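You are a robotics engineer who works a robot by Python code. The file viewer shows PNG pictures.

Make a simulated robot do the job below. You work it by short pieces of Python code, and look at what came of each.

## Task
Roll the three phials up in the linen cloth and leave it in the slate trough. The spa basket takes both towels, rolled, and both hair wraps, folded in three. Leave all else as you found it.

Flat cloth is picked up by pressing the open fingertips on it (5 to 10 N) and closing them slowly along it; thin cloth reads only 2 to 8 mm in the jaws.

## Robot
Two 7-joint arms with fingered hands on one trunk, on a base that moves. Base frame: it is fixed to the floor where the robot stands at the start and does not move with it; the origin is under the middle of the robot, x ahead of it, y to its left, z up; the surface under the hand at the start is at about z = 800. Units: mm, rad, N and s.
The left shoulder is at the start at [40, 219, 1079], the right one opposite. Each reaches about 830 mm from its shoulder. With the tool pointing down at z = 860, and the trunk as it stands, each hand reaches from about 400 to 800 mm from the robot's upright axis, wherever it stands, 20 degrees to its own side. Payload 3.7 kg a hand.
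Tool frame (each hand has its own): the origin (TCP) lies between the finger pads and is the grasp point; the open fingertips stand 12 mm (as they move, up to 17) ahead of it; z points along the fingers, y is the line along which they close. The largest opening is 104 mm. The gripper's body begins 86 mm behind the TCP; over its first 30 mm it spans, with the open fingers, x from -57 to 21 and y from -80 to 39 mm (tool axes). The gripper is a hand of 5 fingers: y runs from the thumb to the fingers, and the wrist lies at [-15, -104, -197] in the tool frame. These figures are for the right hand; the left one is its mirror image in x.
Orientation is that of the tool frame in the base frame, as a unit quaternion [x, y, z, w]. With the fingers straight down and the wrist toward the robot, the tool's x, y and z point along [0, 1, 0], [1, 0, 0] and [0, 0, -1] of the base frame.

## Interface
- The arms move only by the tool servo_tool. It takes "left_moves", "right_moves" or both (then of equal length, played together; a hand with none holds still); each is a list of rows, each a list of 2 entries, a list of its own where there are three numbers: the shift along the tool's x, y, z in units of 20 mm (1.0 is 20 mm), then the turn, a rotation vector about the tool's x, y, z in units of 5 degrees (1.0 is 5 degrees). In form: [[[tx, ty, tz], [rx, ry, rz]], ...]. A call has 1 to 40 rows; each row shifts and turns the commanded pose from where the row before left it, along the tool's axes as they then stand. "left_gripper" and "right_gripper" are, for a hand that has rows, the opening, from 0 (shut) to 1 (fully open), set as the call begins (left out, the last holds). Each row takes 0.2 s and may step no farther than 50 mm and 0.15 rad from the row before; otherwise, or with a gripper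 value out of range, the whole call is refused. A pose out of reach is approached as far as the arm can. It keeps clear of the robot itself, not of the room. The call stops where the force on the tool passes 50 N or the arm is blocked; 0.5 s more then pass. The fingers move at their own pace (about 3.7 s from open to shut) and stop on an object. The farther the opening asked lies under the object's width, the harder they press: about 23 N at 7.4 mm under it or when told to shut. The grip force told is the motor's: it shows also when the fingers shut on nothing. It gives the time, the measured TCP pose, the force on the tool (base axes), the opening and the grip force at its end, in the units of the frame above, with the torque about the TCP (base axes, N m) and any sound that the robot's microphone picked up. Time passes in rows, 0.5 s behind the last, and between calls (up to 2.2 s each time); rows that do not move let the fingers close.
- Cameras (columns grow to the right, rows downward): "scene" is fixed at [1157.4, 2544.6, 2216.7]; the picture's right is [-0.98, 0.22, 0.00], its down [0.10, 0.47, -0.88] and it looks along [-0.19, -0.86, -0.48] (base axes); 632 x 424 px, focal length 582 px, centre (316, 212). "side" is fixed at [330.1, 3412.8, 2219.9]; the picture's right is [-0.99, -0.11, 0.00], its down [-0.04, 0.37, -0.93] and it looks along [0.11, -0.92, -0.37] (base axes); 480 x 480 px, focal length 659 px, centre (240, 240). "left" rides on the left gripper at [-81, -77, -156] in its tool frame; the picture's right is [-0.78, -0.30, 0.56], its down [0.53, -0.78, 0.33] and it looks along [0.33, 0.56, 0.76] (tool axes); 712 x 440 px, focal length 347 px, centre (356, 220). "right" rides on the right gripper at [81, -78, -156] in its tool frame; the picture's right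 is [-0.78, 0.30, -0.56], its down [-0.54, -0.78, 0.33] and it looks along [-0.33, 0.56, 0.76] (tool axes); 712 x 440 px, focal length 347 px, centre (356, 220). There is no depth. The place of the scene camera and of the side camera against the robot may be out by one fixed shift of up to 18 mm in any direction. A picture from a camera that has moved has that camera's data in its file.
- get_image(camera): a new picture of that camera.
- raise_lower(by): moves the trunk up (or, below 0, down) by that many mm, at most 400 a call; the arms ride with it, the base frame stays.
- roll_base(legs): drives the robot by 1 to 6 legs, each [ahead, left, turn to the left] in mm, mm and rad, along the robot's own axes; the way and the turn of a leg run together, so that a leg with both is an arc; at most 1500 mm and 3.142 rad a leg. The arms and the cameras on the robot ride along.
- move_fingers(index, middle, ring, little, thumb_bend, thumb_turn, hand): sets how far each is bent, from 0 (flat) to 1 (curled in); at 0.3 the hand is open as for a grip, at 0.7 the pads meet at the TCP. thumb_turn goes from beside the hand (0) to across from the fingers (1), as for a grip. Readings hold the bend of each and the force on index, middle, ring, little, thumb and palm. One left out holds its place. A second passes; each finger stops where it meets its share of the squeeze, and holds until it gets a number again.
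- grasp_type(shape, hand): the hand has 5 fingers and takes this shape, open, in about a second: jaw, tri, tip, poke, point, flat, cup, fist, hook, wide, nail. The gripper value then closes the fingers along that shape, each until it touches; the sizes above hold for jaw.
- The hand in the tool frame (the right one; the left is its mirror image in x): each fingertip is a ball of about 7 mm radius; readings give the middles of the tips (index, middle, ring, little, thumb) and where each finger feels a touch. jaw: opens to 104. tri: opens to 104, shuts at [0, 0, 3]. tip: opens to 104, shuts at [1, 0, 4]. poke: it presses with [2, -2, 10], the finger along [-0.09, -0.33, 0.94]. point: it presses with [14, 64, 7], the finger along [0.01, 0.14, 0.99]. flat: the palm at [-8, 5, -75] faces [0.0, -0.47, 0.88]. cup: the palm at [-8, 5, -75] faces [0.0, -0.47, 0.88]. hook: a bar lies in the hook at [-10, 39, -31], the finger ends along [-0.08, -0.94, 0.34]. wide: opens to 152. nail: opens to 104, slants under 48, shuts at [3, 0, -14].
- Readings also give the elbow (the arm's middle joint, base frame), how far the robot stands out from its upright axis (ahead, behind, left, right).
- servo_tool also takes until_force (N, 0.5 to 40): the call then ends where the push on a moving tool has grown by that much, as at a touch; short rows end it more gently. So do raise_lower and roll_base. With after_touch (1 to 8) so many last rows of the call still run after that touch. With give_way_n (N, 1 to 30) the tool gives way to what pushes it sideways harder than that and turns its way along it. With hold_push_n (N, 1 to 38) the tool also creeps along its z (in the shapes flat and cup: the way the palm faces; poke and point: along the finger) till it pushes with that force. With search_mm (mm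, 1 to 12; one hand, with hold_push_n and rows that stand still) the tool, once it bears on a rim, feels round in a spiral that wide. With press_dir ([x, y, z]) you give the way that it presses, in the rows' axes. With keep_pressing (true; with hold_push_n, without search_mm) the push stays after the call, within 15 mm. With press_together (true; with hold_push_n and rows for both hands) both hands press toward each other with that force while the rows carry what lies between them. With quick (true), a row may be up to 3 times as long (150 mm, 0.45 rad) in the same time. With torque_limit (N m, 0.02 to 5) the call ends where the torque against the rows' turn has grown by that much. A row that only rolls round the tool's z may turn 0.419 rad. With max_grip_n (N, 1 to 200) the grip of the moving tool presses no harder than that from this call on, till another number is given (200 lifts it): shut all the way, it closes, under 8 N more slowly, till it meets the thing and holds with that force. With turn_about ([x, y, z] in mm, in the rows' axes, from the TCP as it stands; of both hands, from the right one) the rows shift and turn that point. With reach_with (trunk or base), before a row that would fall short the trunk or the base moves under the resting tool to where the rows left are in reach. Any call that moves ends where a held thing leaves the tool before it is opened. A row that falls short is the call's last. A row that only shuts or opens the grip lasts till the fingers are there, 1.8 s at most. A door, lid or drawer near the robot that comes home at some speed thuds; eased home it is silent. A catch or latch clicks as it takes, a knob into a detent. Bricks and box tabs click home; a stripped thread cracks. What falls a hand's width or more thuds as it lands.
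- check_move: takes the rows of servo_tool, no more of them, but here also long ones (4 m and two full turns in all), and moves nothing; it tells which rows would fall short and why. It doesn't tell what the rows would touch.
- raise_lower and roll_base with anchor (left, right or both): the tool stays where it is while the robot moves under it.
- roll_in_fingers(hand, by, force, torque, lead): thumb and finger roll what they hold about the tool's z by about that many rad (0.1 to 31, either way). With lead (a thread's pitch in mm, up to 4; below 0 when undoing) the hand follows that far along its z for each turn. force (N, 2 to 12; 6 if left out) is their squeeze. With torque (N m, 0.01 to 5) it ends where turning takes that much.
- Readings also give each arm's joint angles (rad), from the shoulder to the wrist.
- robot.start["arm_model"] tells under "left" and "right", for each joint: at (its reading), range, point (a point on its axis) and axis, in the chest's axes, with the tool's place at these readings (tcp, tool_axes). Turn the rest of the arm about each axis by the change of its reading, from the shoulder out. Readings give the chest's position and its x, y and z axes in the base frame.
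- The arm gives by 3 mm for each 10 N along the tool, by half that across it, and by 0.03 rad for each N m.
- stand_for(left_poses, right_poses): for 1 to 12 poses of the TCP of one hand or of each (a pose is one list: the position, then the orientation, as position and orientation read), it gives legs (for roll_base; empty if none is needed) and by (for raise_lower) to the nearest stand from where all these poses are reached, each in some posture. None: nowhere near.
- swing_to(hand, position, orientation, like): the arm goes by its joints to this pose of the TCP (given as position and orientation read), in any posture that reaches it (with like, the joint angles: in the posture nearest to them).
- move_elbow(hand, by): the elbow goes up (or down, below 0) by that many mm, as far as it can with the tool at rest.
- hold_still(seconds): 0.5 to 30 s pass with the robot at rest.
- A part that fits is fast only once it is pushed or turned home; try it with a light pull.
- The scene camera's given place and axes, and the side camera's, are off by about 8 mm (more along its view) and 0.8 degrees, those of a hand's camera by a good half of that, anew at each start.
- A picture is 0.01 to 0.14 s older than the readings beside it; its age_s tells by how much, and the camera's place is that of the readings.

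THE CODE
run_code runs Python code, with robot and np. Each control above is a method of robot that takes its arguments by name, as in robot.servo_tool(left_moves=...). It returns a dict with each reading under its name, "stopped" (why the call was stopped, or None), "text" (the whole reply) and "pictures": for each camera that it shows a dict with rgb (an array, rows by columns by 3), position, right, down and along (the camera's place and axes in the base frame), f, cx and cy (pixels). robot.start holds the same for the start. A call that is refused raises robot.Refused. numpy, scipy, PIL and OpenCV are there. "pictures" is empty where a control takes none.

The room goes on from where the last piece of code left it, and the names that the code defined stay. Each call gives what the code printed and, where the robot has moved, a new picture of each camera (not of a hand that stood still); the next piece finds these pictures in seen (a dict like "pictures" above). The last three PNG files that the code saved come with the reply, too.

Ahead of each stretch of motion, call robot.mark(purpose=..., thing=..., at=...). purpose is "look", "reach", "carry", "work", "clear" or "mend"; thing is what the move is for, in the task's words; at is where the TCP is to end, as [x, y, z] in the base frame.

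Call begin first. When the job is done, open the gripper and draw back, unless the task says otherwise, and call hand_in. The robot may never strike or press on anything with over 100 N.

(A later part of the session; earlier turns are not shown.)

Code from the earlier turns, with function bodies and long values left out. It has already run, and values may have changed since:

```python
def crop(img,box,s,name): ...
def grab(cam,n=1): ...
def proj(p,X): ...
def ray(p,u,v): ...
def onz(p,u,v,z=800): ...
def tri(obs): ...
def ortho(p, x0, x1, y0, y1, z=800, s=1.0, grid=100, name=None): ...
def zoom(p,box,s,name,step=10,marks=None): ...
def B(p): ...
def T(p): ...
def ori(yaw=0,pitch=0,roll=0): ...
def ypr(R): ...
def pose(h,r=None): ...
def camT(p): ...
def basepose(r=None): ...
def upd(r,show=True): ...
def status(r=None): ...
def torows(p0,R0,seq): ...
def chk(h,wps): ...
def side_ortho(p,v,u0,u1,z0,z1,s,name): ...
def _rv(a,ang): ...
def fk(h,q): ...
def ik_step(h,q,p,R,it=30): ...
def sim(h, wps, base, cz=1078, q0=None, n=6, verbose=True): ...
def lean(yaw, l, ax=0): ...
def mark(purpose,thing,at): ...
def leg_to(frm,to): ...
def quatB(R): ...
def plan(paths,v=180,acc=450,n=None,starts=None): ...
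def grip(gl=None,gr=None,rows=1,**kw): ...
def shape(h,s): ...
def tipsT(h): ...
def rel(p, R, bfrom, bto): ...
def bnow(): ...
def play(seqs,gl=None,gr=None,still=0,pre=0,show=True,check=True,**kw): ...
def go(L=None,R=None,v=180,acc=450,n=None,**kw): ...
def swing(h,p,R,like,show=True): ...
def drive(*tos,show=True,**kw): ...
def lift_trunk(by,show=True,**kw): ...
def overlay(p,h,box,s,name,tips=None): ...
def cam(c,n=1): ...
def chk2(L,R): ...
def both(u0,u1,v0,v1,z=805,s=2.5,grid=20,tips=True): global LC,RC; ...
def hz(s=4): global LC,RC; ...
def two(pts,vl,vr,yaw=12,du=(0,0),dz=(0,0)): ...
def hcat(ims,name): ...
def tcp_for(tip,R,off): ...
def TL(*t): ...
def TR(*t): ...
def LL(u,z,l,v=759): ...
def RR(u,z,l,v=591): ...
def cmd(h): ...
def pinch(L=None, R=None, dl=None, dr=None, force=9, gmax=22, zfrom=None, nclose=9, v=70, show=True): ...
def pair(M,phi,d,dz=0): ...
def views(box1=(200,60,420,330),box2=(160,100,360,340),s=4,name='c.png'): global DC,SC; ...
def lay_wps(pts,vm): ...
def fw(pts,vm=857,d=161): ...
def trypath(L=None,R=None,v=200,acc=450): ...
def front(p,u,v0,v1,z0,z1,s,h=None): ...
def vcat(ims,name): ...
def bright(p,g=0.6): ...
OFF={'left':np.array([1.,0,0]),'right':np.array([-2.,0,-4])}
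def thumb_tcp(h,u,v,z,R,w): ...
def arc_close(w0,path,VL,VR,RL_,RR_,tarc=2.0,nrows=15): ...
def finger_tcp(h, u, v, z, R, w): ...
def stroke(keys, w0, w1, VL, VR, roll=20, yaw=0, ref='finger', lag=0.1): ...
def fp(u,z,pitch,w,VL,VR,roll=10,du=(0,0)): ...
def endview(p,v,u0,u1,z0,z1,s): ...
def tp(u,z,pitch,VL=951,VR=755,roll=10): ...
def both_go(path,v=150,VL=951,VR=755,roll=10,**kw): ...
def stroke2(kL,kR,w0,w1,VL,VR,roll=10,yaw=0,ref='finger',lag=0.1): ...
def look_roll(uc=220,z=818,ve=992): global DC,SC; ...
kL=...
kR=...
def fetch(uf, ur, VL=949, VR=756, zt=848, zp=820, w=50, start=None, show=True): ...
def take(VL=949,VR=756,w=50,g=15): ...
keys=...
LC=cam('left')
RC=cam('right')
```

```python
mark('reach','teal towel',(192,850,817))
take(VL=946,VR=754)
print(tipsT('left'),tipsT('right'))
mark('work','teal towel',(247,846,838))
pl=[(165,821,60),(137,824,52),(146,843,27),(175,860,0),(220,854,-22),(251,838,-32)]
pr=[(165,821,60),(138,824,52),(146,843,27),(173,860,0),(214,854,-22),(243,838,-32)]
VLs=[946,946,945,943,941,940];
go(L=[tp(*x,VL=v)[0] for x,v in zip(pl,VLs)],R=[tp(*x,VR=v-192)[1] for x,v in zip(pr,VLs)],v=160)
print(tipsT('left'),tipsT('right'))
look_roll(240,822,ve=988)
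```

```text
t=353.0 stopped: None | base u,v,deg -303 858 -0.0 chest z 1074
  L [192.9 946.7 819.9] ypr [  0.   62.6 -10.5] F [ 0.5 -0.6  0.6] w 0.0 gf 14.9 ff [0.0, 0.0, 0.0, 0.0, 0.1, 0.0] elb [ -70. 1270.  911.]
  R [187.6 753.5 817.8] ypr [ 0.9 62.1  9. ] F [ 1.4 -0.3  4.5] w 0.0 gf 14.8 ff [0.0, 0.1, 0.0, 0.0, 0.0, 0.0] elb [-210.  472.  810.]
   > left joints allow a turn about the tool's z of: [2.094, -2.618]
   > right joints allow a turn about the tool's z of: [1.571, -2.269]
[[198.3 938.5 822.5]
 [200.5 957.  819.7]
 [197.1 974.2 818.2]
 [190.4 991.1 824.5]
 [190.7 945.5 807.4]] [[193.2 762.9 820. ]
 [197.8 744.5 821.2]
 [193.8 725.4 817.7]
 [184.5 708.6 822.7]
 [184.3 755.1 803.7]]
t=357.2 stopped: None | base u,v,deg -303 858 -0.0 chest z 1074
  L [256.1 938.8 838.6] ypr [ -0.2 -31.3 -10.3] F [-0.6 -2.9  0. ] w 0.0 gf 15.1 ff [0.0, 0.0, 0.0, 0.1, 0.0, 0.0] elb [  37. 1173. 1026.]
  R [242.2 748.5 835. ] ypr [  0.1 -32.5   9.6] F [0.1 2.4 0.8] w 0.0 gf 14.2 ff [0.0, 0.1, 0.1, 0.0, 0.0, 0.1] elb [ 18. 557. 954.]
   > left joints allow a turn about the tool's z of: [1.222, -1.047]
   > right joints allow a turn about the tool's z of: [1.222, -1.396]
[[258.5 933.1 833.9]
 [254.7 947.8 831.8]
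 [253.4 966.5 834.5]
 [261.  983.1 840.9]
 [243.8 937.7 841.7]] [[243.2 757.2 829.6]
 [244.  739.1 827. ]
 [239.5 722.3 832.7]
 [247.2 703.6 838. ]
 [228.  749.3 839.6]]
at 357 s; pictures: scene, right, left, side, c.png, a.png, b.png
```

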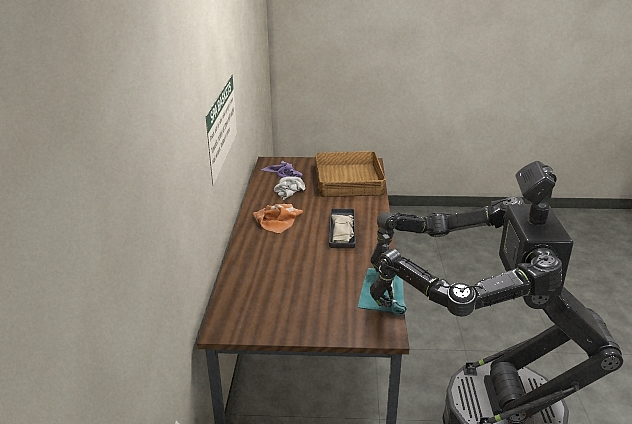

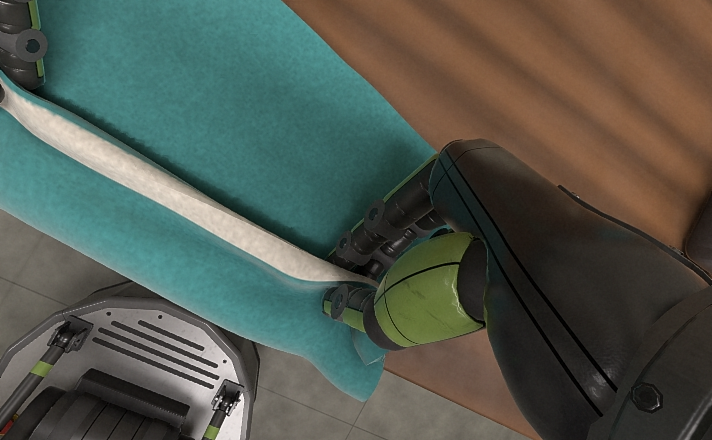

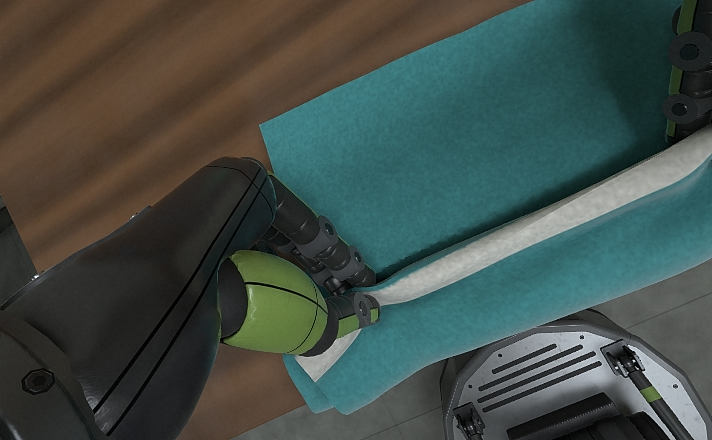

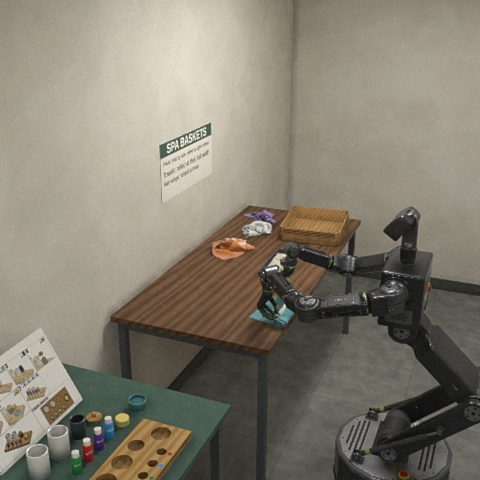

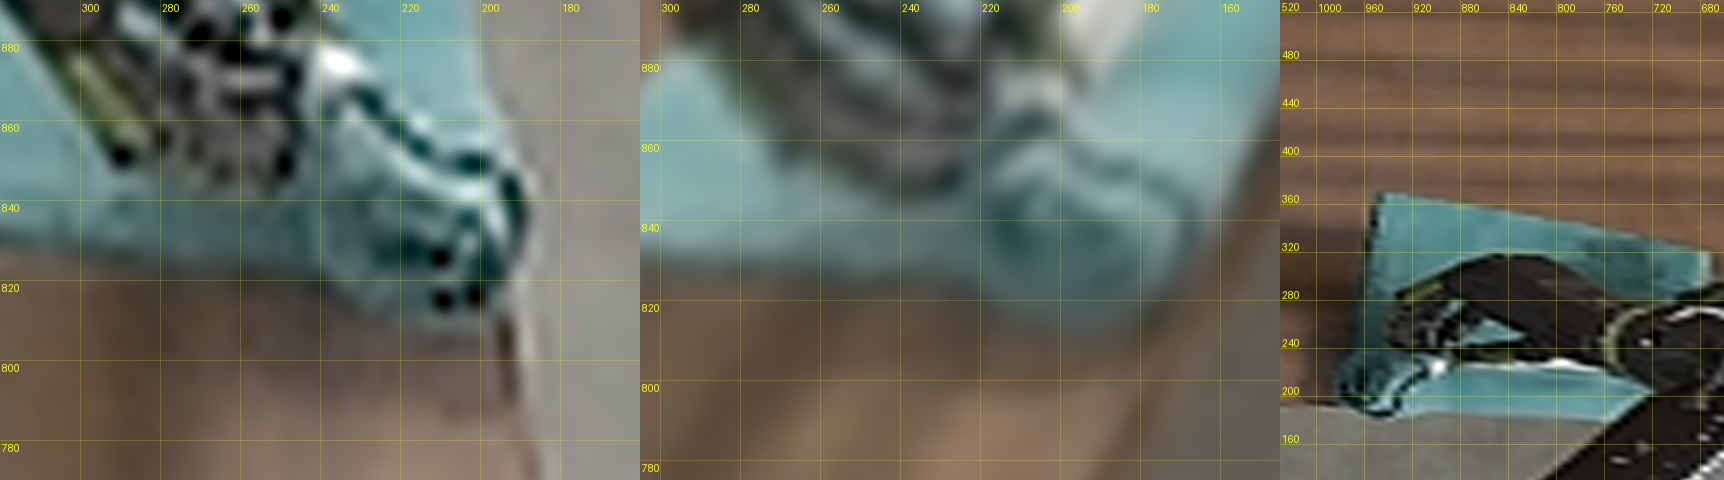

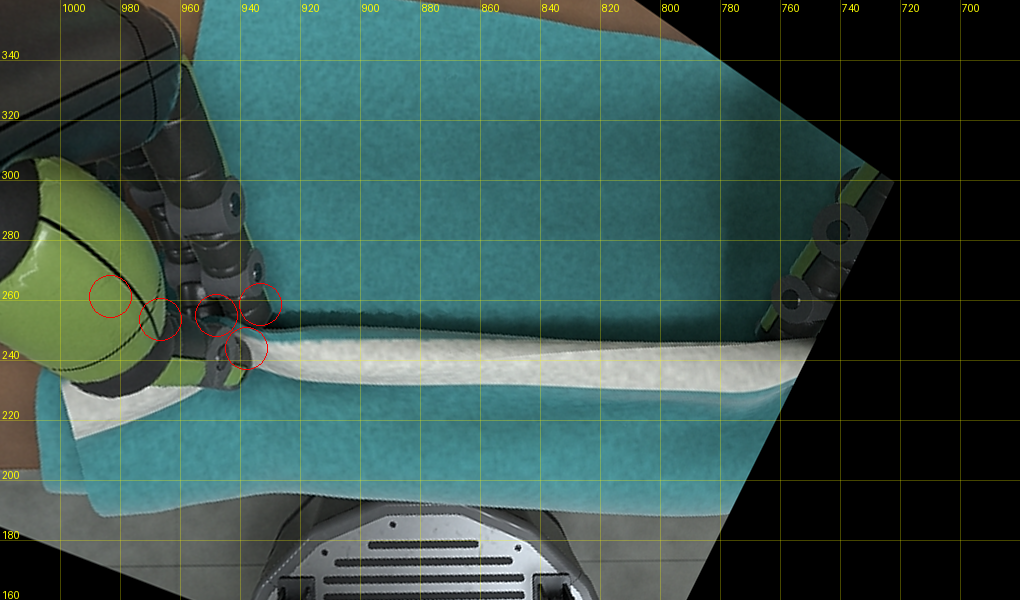

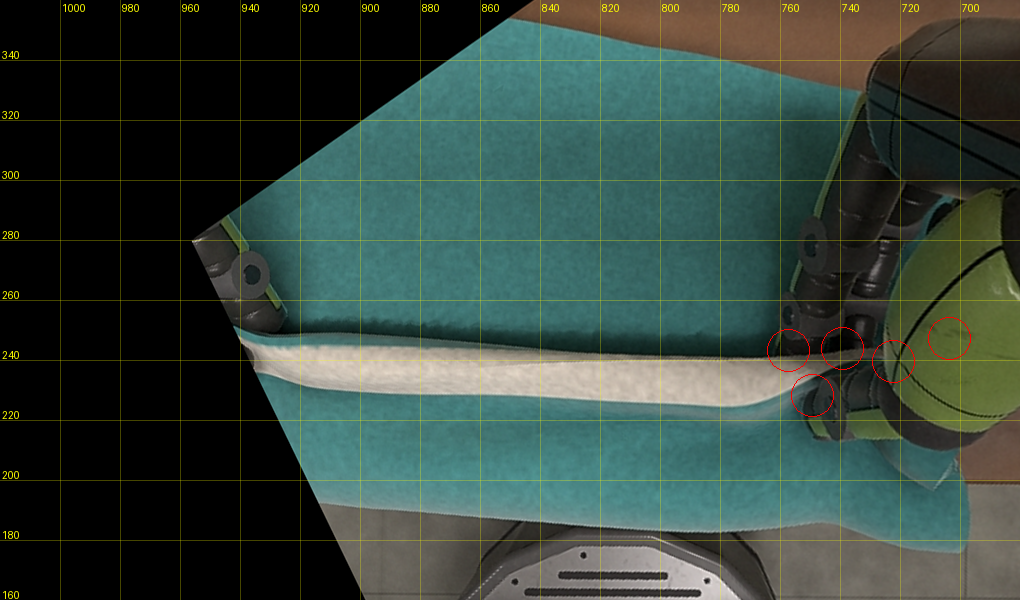

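```python
kL=[(0,239,842,-32),(0.2,245,843,-27),(0.4,251,844,-20),(0.6,256,844,-13),(0.8,260,844,-6),(1.0,262,843,1),(1.4,263,842,9),(1.8,263,842,14)]
kR=[(0,231,843,-32),(0.2,233,844,-27),(0.4,234,844,-20),(0.6,235,844,-13),(0.8,235,843,-6),(1.0,235,843,1),(1.4,235,842,9),(1.8,235,842,14)]
play(stroke2(kL,kR,0,56,939,748,ref='thumb'),gl=56/104,gr=56/104)
print(tipsT('left'),tipsT('right'))
look_roll(240,825,ve=985)
```

```text
t=359.3 stopped: None | base u,v,deg -303 858 -0.0 chest z 1074
  L [300.2 939.  853. ] ypr [ -0.4  14.4 -10.3] F [-0.  -0.7 -0.2] w 55.4 gf 0.1 ff [0.0, 0.1, 0.0, 0.0, 0.0, 0.0] elb [  -1. 1242.  998.]
  R [266.5 748.8 849.5] ypr [ 0.2 13.8  9.5] F [-0.2 -0.3  0.8] w 55.8 gf 0.0 ff [0.0, 0.1, 0.1, 0.0, 0.0, 0.0] elb [-48. 489. 895.]
   > left joints allow a turn about the tool's z of: [0.698, -2.443]
   > right joints allow a turn about the tool's z of: [1.047, -3.491]
[[334.7 932.1 859. ]
 [335.3 949.1 856. ]
 [335.7 965.2 857.2]
 [336.5 983.7 866.4]
 [266.1 938.6 841.3]] [[301.3 755.4 855.2]
 [301.1 738.3 852.5]
 [302.8 720.9 853.6]
 [302.5 704.  863. ]
 [232.2 749.1 838.1]]
at 359 s; pictures: scene, right, left, side, c.png, a.png, b.png
```

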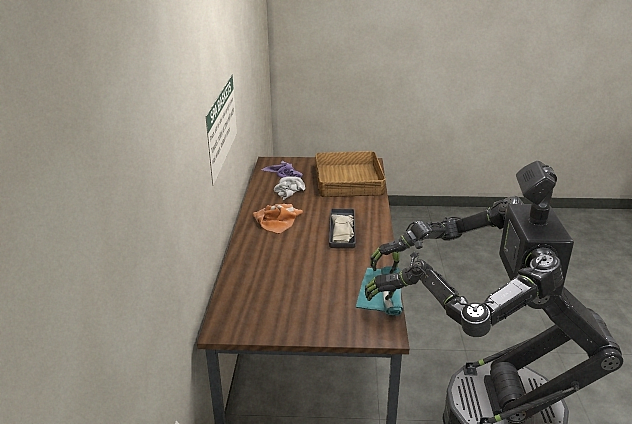

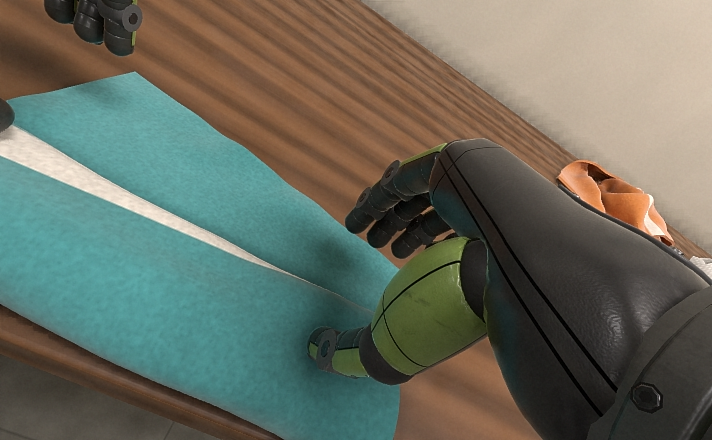

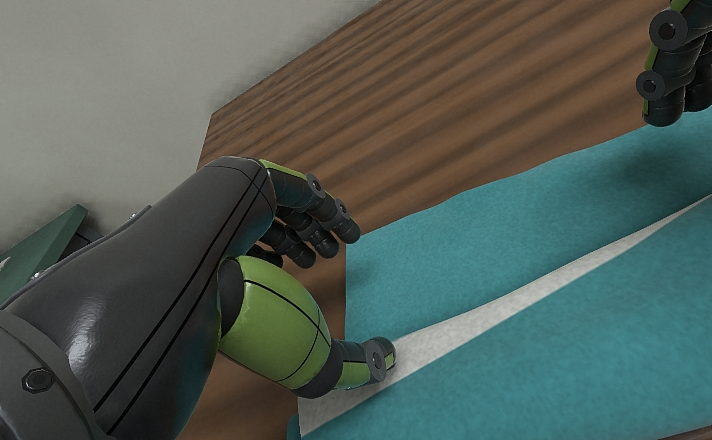

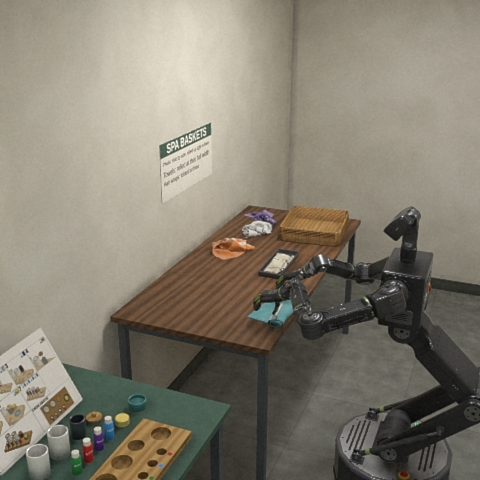

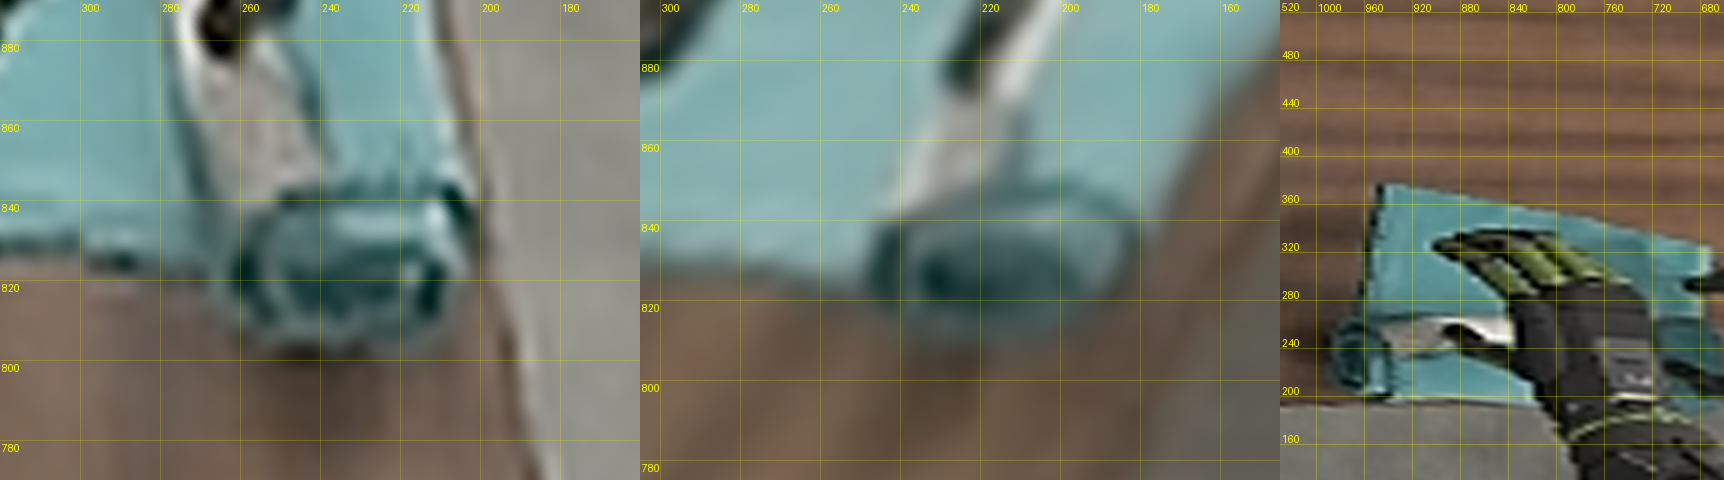

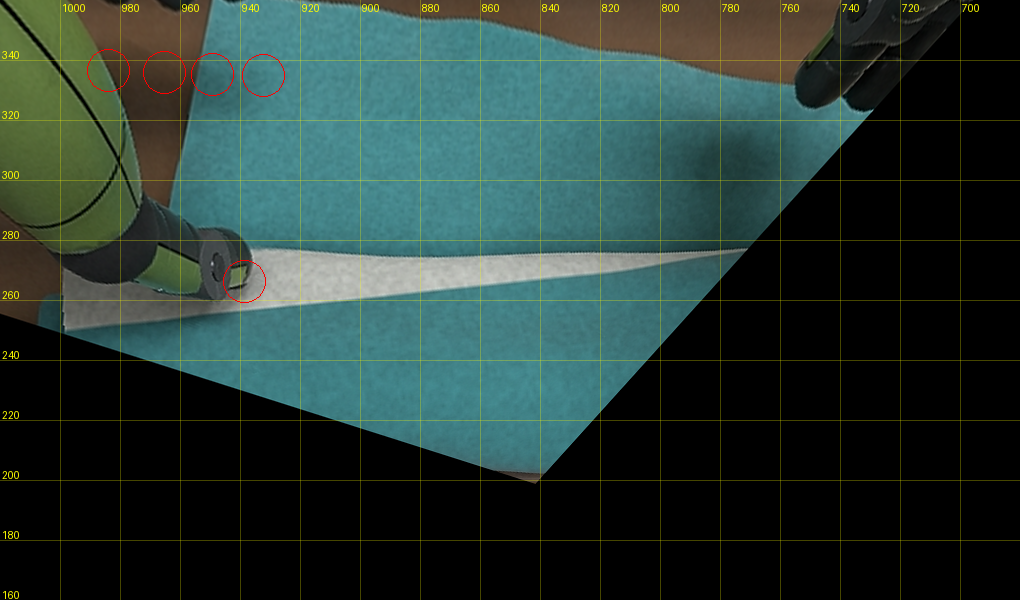

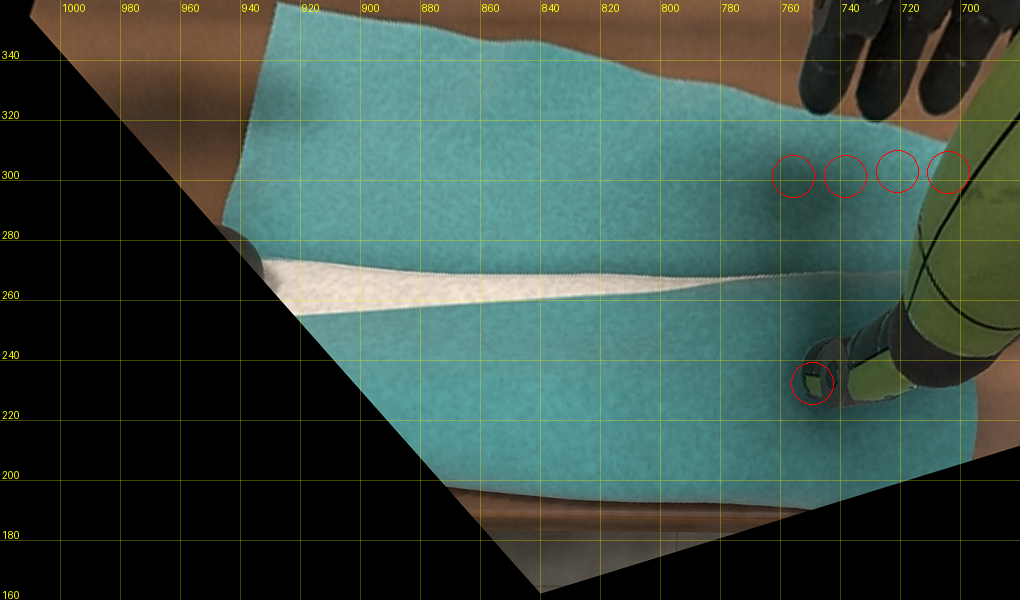

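```python
mark('reach','teal towel',(192,843,817))
sq={}
for h,u0,u1 in(('left',234,208),('right',228,210)):
    t0=tipsT(h)[1]-OFF[h]; zp=820 if h=='left' else 821
    keys=[(0,t0[0],t0[2],14),(0.4,t0[0]-0.3*(t0[0]-u0),864,8),(1.0,u0+3,856,13),(1.4,u0+1,zp+6,24),(1.6,u0-1,zp,29),(2.0,(u0+u1)/2,zp,38),(2.4,u1+2,zp,47),(2.6,u1,zp+1,50)]
    sq[h]=stroke(keys,56,56,936,748)[h]
play(sq)
print(tipsT('left'),tipsT('right'))
look_roll(210,815,ve=985)
LC=cam('left');RC=cam('right')
zoom(LC,(150,50,712,440),1.5,'a.png',step=0);zoom(RC,(0,50,562,440),1.5,'b.png',step=0)
```

```text
t=362.4 stopped: None | base u,v,deg -303 858 -0.0 chest z 1074
  L [186.4 935.3 799.6] ypr [ -0.2  51.  -10.3] F [ 1.2 -0.2  4.1] w 55.4 gf 0.1 ff [0.1, 0.0, 0.0, 0.0, 0.1, 0.0] elb [ -75. 1269.  904.]
  R [181.4 747.5 799.8] ypr [ 0.9 50.1  9. ] F [ 2.2 -0.3  6.3] w 56.4 gf 0.1 ff [0.0, 0.1, 0.0, 0.0, 0.0, 0.1] elb [-197.  456.  823.]
   > left joints allow a turn about the tool's z of: [2.094, -2.094]
   > right joints allow a turn about the tool's z of: [1.571, -2.094]
[[210.4 928.6 825. ]
 [213.6 943.9 823. ]
 [213.3 962.1 824.8]
 [207.4 980.2 831.8]
 [165.9 934.7 769.8]] [[206.  754.3 824.9]
 [207.6 737.2 822.7]
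 [207.5 719.5 824.4]
 [202.8 702.9 832.1]
 [160.5 747.6 770.3]]
at 362 s; pictures: scene, right, left, side, c.png, a.png, b.png
```

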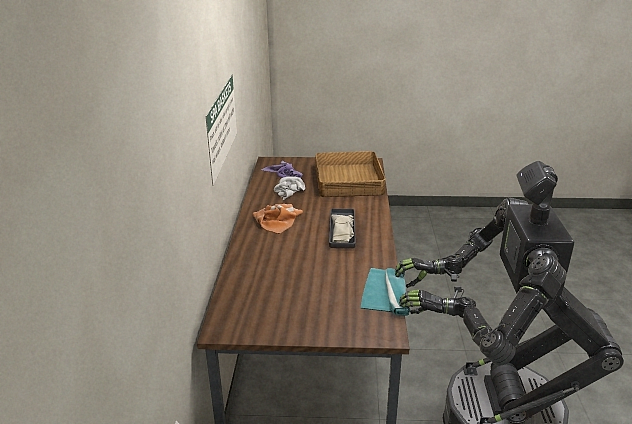

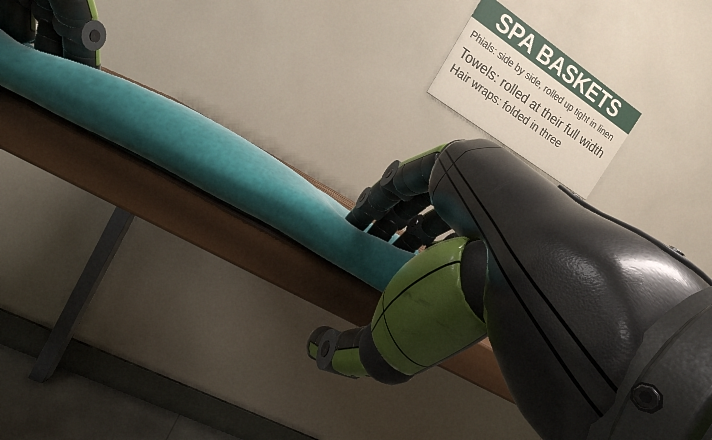

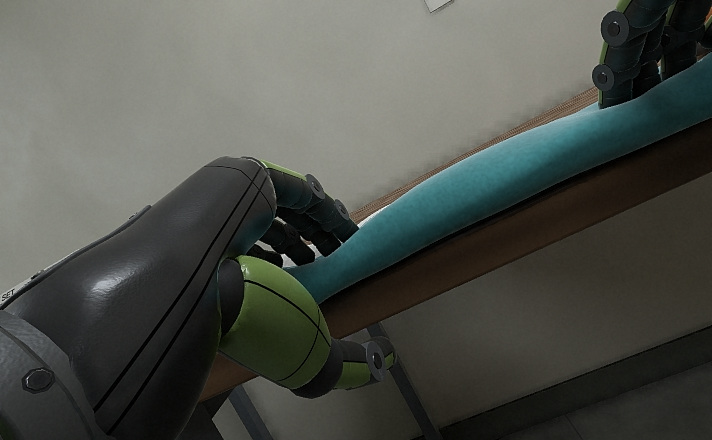

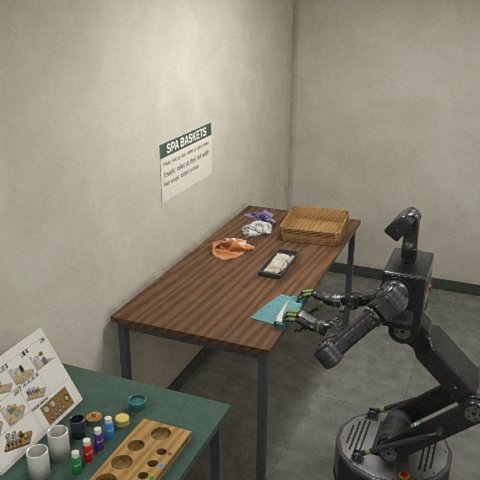

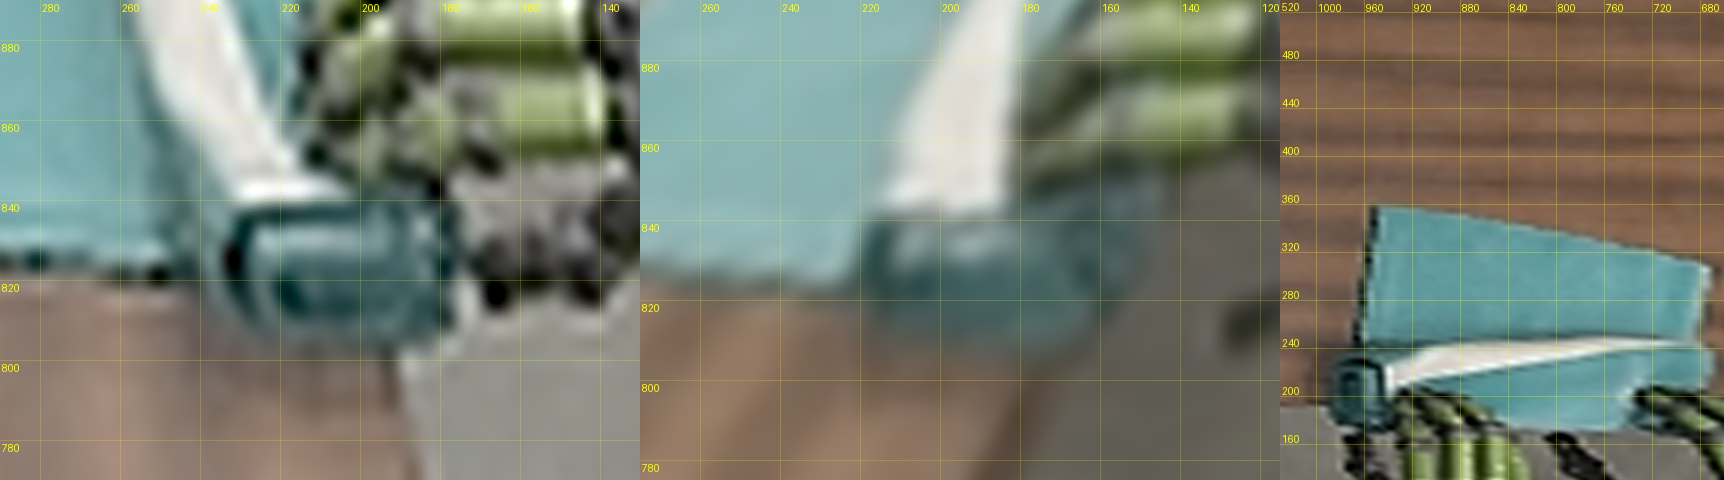

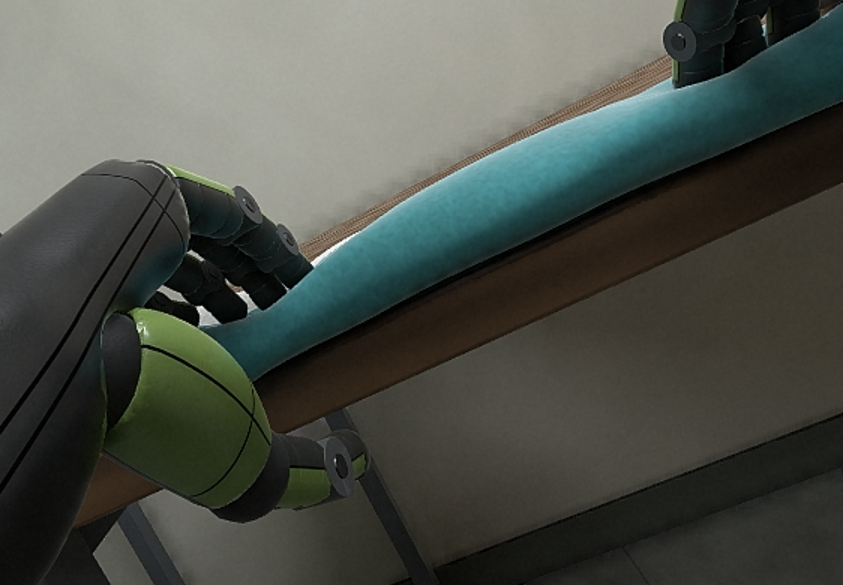

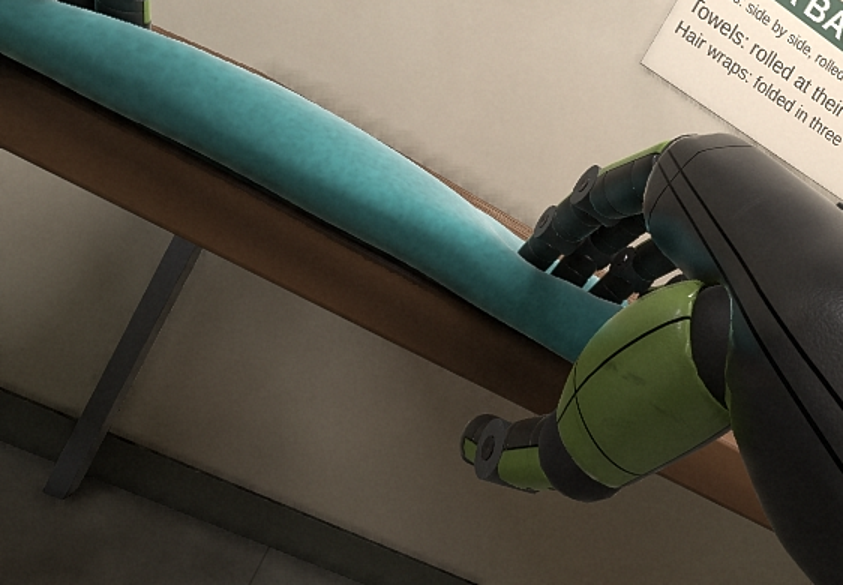

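```python
def take(VL=949,VR=756,w=50,g=15,dz=3):
    sq={}; e=(w-50)/28
    for h in('left','right'):
        t0=tipsT(h)[4]-OFF[h]
        keys=[(0,t0[0],t0[2],50),(0.2,(t0[0]+182)/2,t0[2]+3,55),(0.6+e,181,783,63),(1.0+e,183,794,66),(1.4+e,185,804+dz,65),(1.8+e,187,812+dz,62)]
        sq[h]=stroke(keys,w,0,VL,VR,ref='thumb')[h]
    play(sq,gl=0,gr=0,still=2,max_grip_n=g)
take(VL=935,VR=748,w=55.6,g=12)
print(tipsT('left'),tipsT('right'))
mark('work','teal towel',(262,835,842))
pl=[(165,824,60),(142,826,52),(151,846,27),(184,864,0),(236,858,-22),(272,842,-31)]
pr=[(165,824,60),(143,826,52),(150,846,27),(178,864,0),(220,858,-22),(250,842,-32)]
VLs=[935,935,934,932,929,927];
go(L=[tp(*x,VL=v)[0] for x,v in zip(pl,VLs)],R=[tp(*x,VR=v-186)[1] for x,v in zip(pr,VLs)],v=160)
print(tipsT('left'),tipsT('right'))
look_roll(245,825,ve=978)
```

```text
t=365.3 stopped: None | base u,v,deg -303 858 -0.0 chest z 1074
  L [193.8 934.9 823. ] ypr [ -0.2  62.9 -10.4] F [ 0.4 -0.6  2.8] w 0.0 gf 11.9 ff [0.0, 0.0, 0.0, 0.0, 0.0, 0.0] elb [ -76. 1264.  897.]
  R [187.6 747.9 820. ] ypr [ 1.4 62.2  8.8] F [ 1.2 -0.1  4.3] w 4.6 gf 11.9 ff [0.1, 0.1, 0.0, 0.0, 0.0, 0.1] elb [-210.  465.  814.]
   > left joints allow a turn about the tool's z of: [2.269, -2.618]
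   > right joints allow a turn about the tool's z of: [1.571, -2.269]
[[199.9 926.5 826.7]
 [202.8 945.5 825.4]
 [201.6 962.9 822.5]
 [192.  978.9 826.6]
 [188.5 934.7 803.6]] [[196.2 754.5 826.9]
 [198.9 738.5 826.7]
 [197.1 720.6 822.6]
 [187.2 704.1 826.7]
 [184.5 748.7 805.1]]
t=369.7 stopped: None | base u,v,deg -303 858 -0.0 chest z 1074
  L [276.5 926.9 843.2] ypr [ -0.3 -30.6 -10.1] F [-0.4 -2.6 -0.2] w 0.0 gf 12.3 ff [0.0, 0.0, 0.1, 0.0, 0.0, 0.1] elb [  44. 1144. 1022.]
  R [249.8 741.4 838.3] ypr [ -0.1 -32.2   9.7] F [-0.   1.6  0.7] w 0.0 gf 12.2 ff [0.0, 0.0, 0.0, 0.0, 0.1, 0.0] elb [ 21. 561. 954.]
   > left joints allow a turn about the tool's z of: [1.047, -0.873]
   > right joints allow a turn about the tool's z of: [1.222, -1.396]
[[276.6 921.3 839.7]
 [275.7 936.8 836.2]
 [273.3 953.6 839.4]
 [281.7 971.1 846.9]
 [257.3 924.9 849.1]] [[253.3 748.4 831.3]
 [252.3 731.6 829.4]
 [249.7 715.5 832.7]
 [254.  697.1 841.4]
 [235.  743.7 842.3]]
at 370 s; pictures: scene, right, left, side, c.png, a.png, b.png
```

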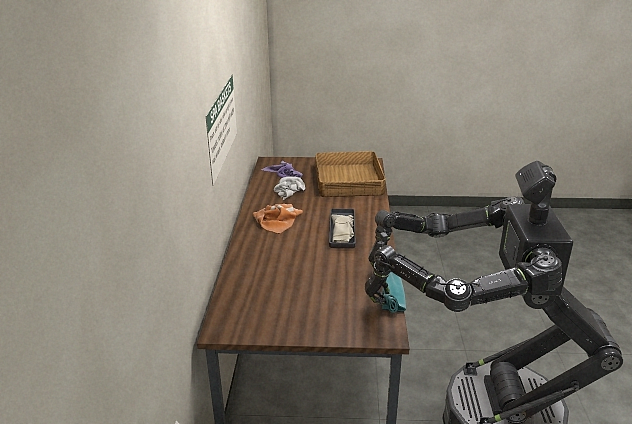

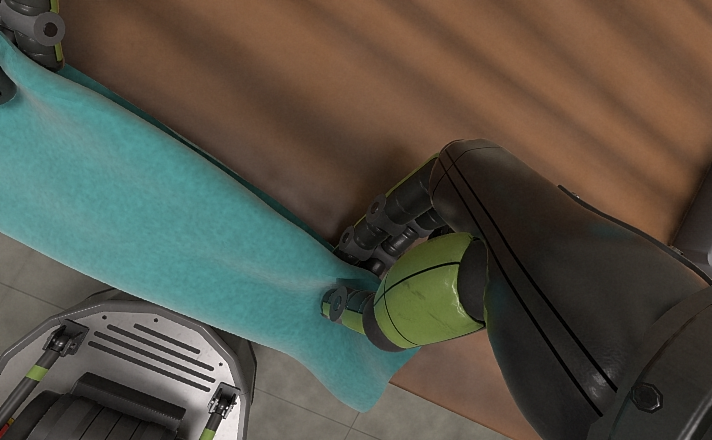

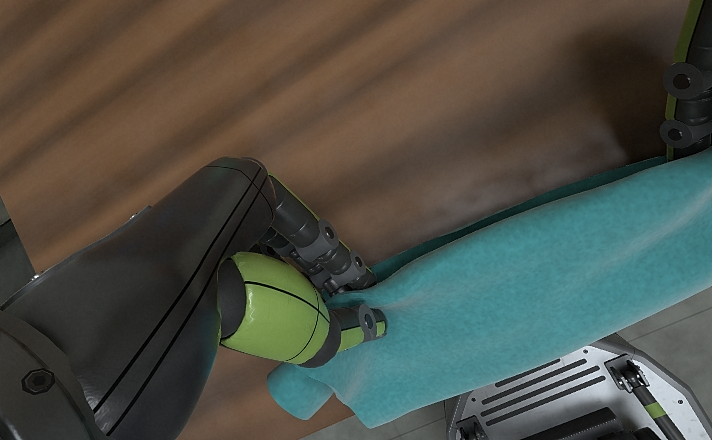

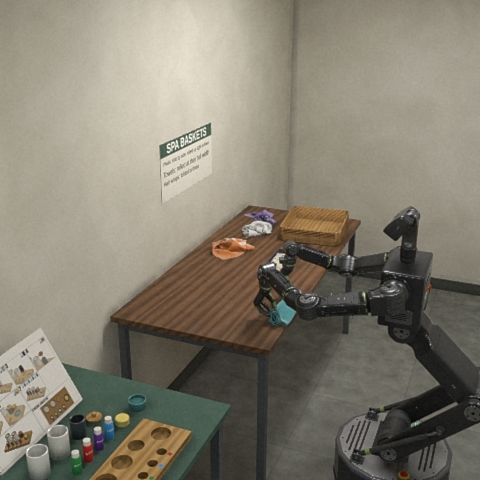

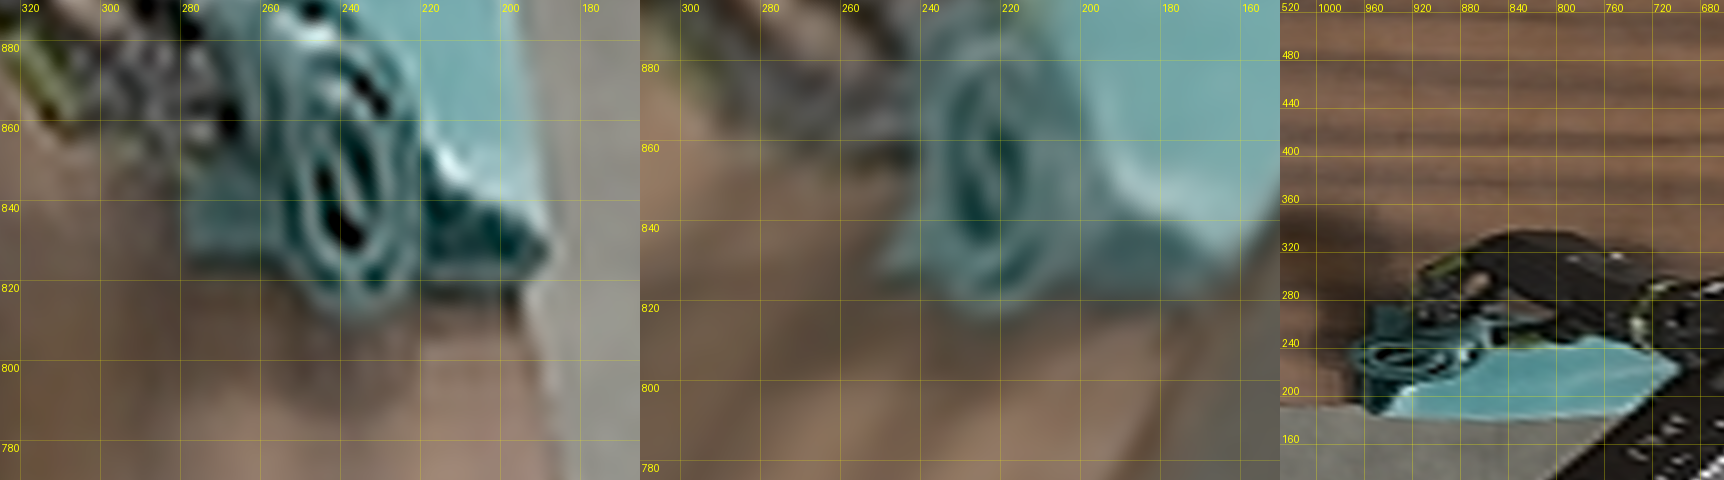

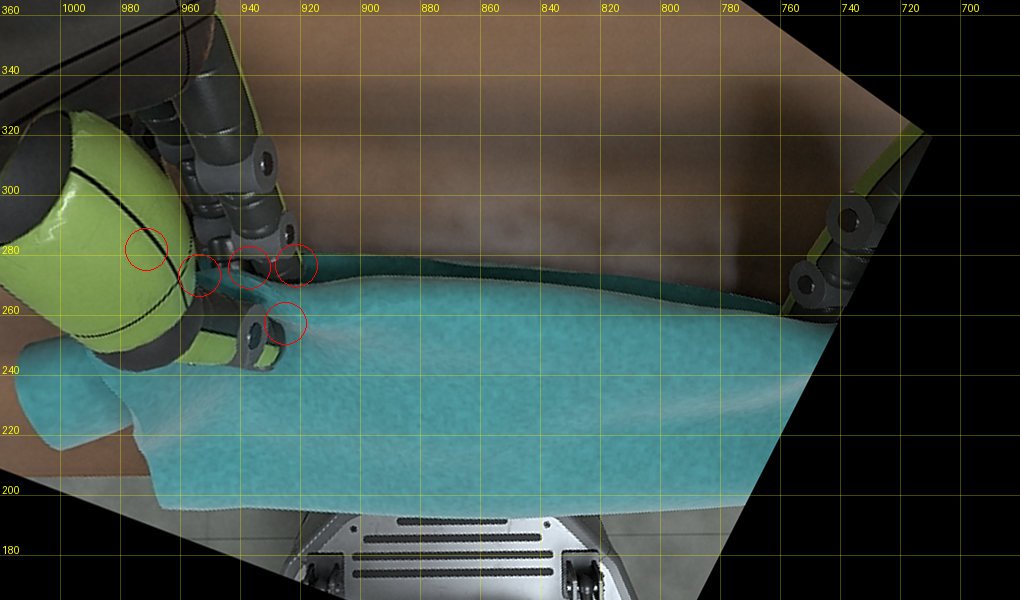

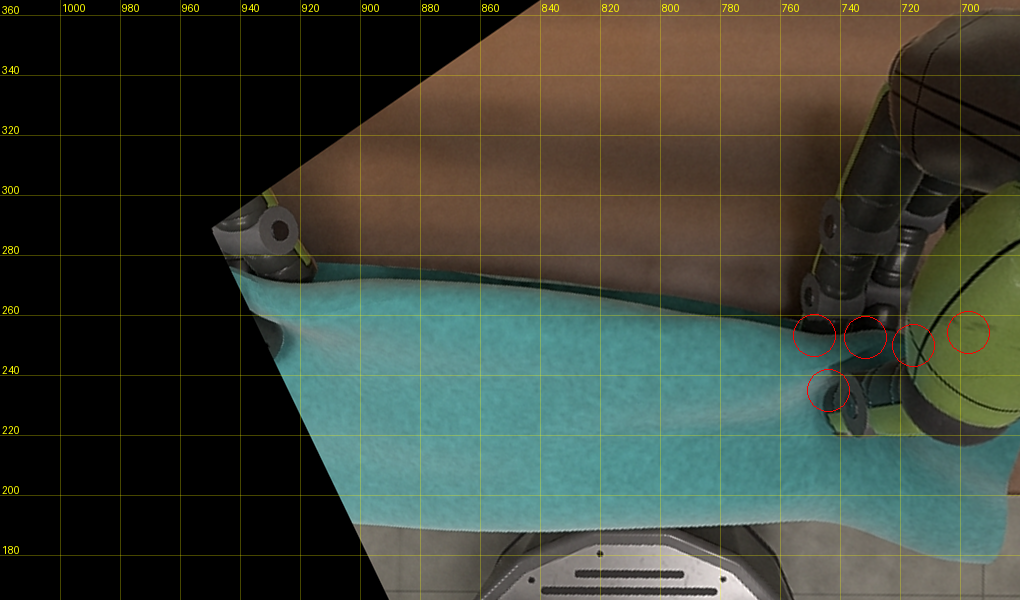

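```python
kL=[(0,253,849,-31),(0.2,257,850,-27),(0.4,261,850,-20),(0.6,264,849,-13),(0.8,265,849,-6),(1.0,265,849,0),(1.6,255,858,4),(2.4,228,862,4),(3.2,205,858,5),(3.6,200,856,6)]
kR=[(0,236,845,-32),(0.2,240,847,-27),(0.4,243,847,-20),(0.6,245,847,-13),(0.8,246,847,-6),(1.0,246,847,0),(1.6,238,857,4),(2.4,212,861,4),(3.2,190,857,5),(3.6,185,855,6)]
play(stroke2(kL,kR,0,104,lambda t:927-5*min(1,max(0,t-1.2)/2),741,ref='thumb'),gl=1,gr=1)
print(tipsT('left'),tipsT('right'))
look_roll(245,825,ve=975)
```

```text
t=373.8 stopped: None | base u,v,deg -303 858 -0.0 chest z 1074
  L [263.6 921.4 863.7] ypr [ -0.1   6.5 -10. ] F [ 0.1 -0.9 -0.3] w 96.7 gf 0.0 ff [0.0, 0.1, 0.0, 0.0, 0.0, 0.0] elb [   5. 1229.  995.]
  R [243.2 741.  861. ] ypr [-0.   5.9  9.7] F [ 0.2 -0.3  0.7] w 95.4 gf 0.1 ff [0.0, 0.1, 0.0, 0.0, 0.1, 0.0] elb [-41. 490. 902.]
   > left joints allow a turn about the tool's z of: [2.618, -2.443]
   > right joints allow a turn about the tool's z of: [2.269, -3.491]
[[322.9 914.9 868.2]
 [323.3 931.4 864.6]
 [324.1 948.7 865.8]
 [318.6 966.5 881.2]
 [205.  921.3 855.8]] [[302.5 747.2 865.3]
 [303.1 730.8 860.7]
 [302.2 714.  862.4]
 [298.6 695.1 878.5]
 [182.8 741.4 854.2]]
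at 385 s; pictures: scene, right, left, side, c.png, a.png, b.png
```

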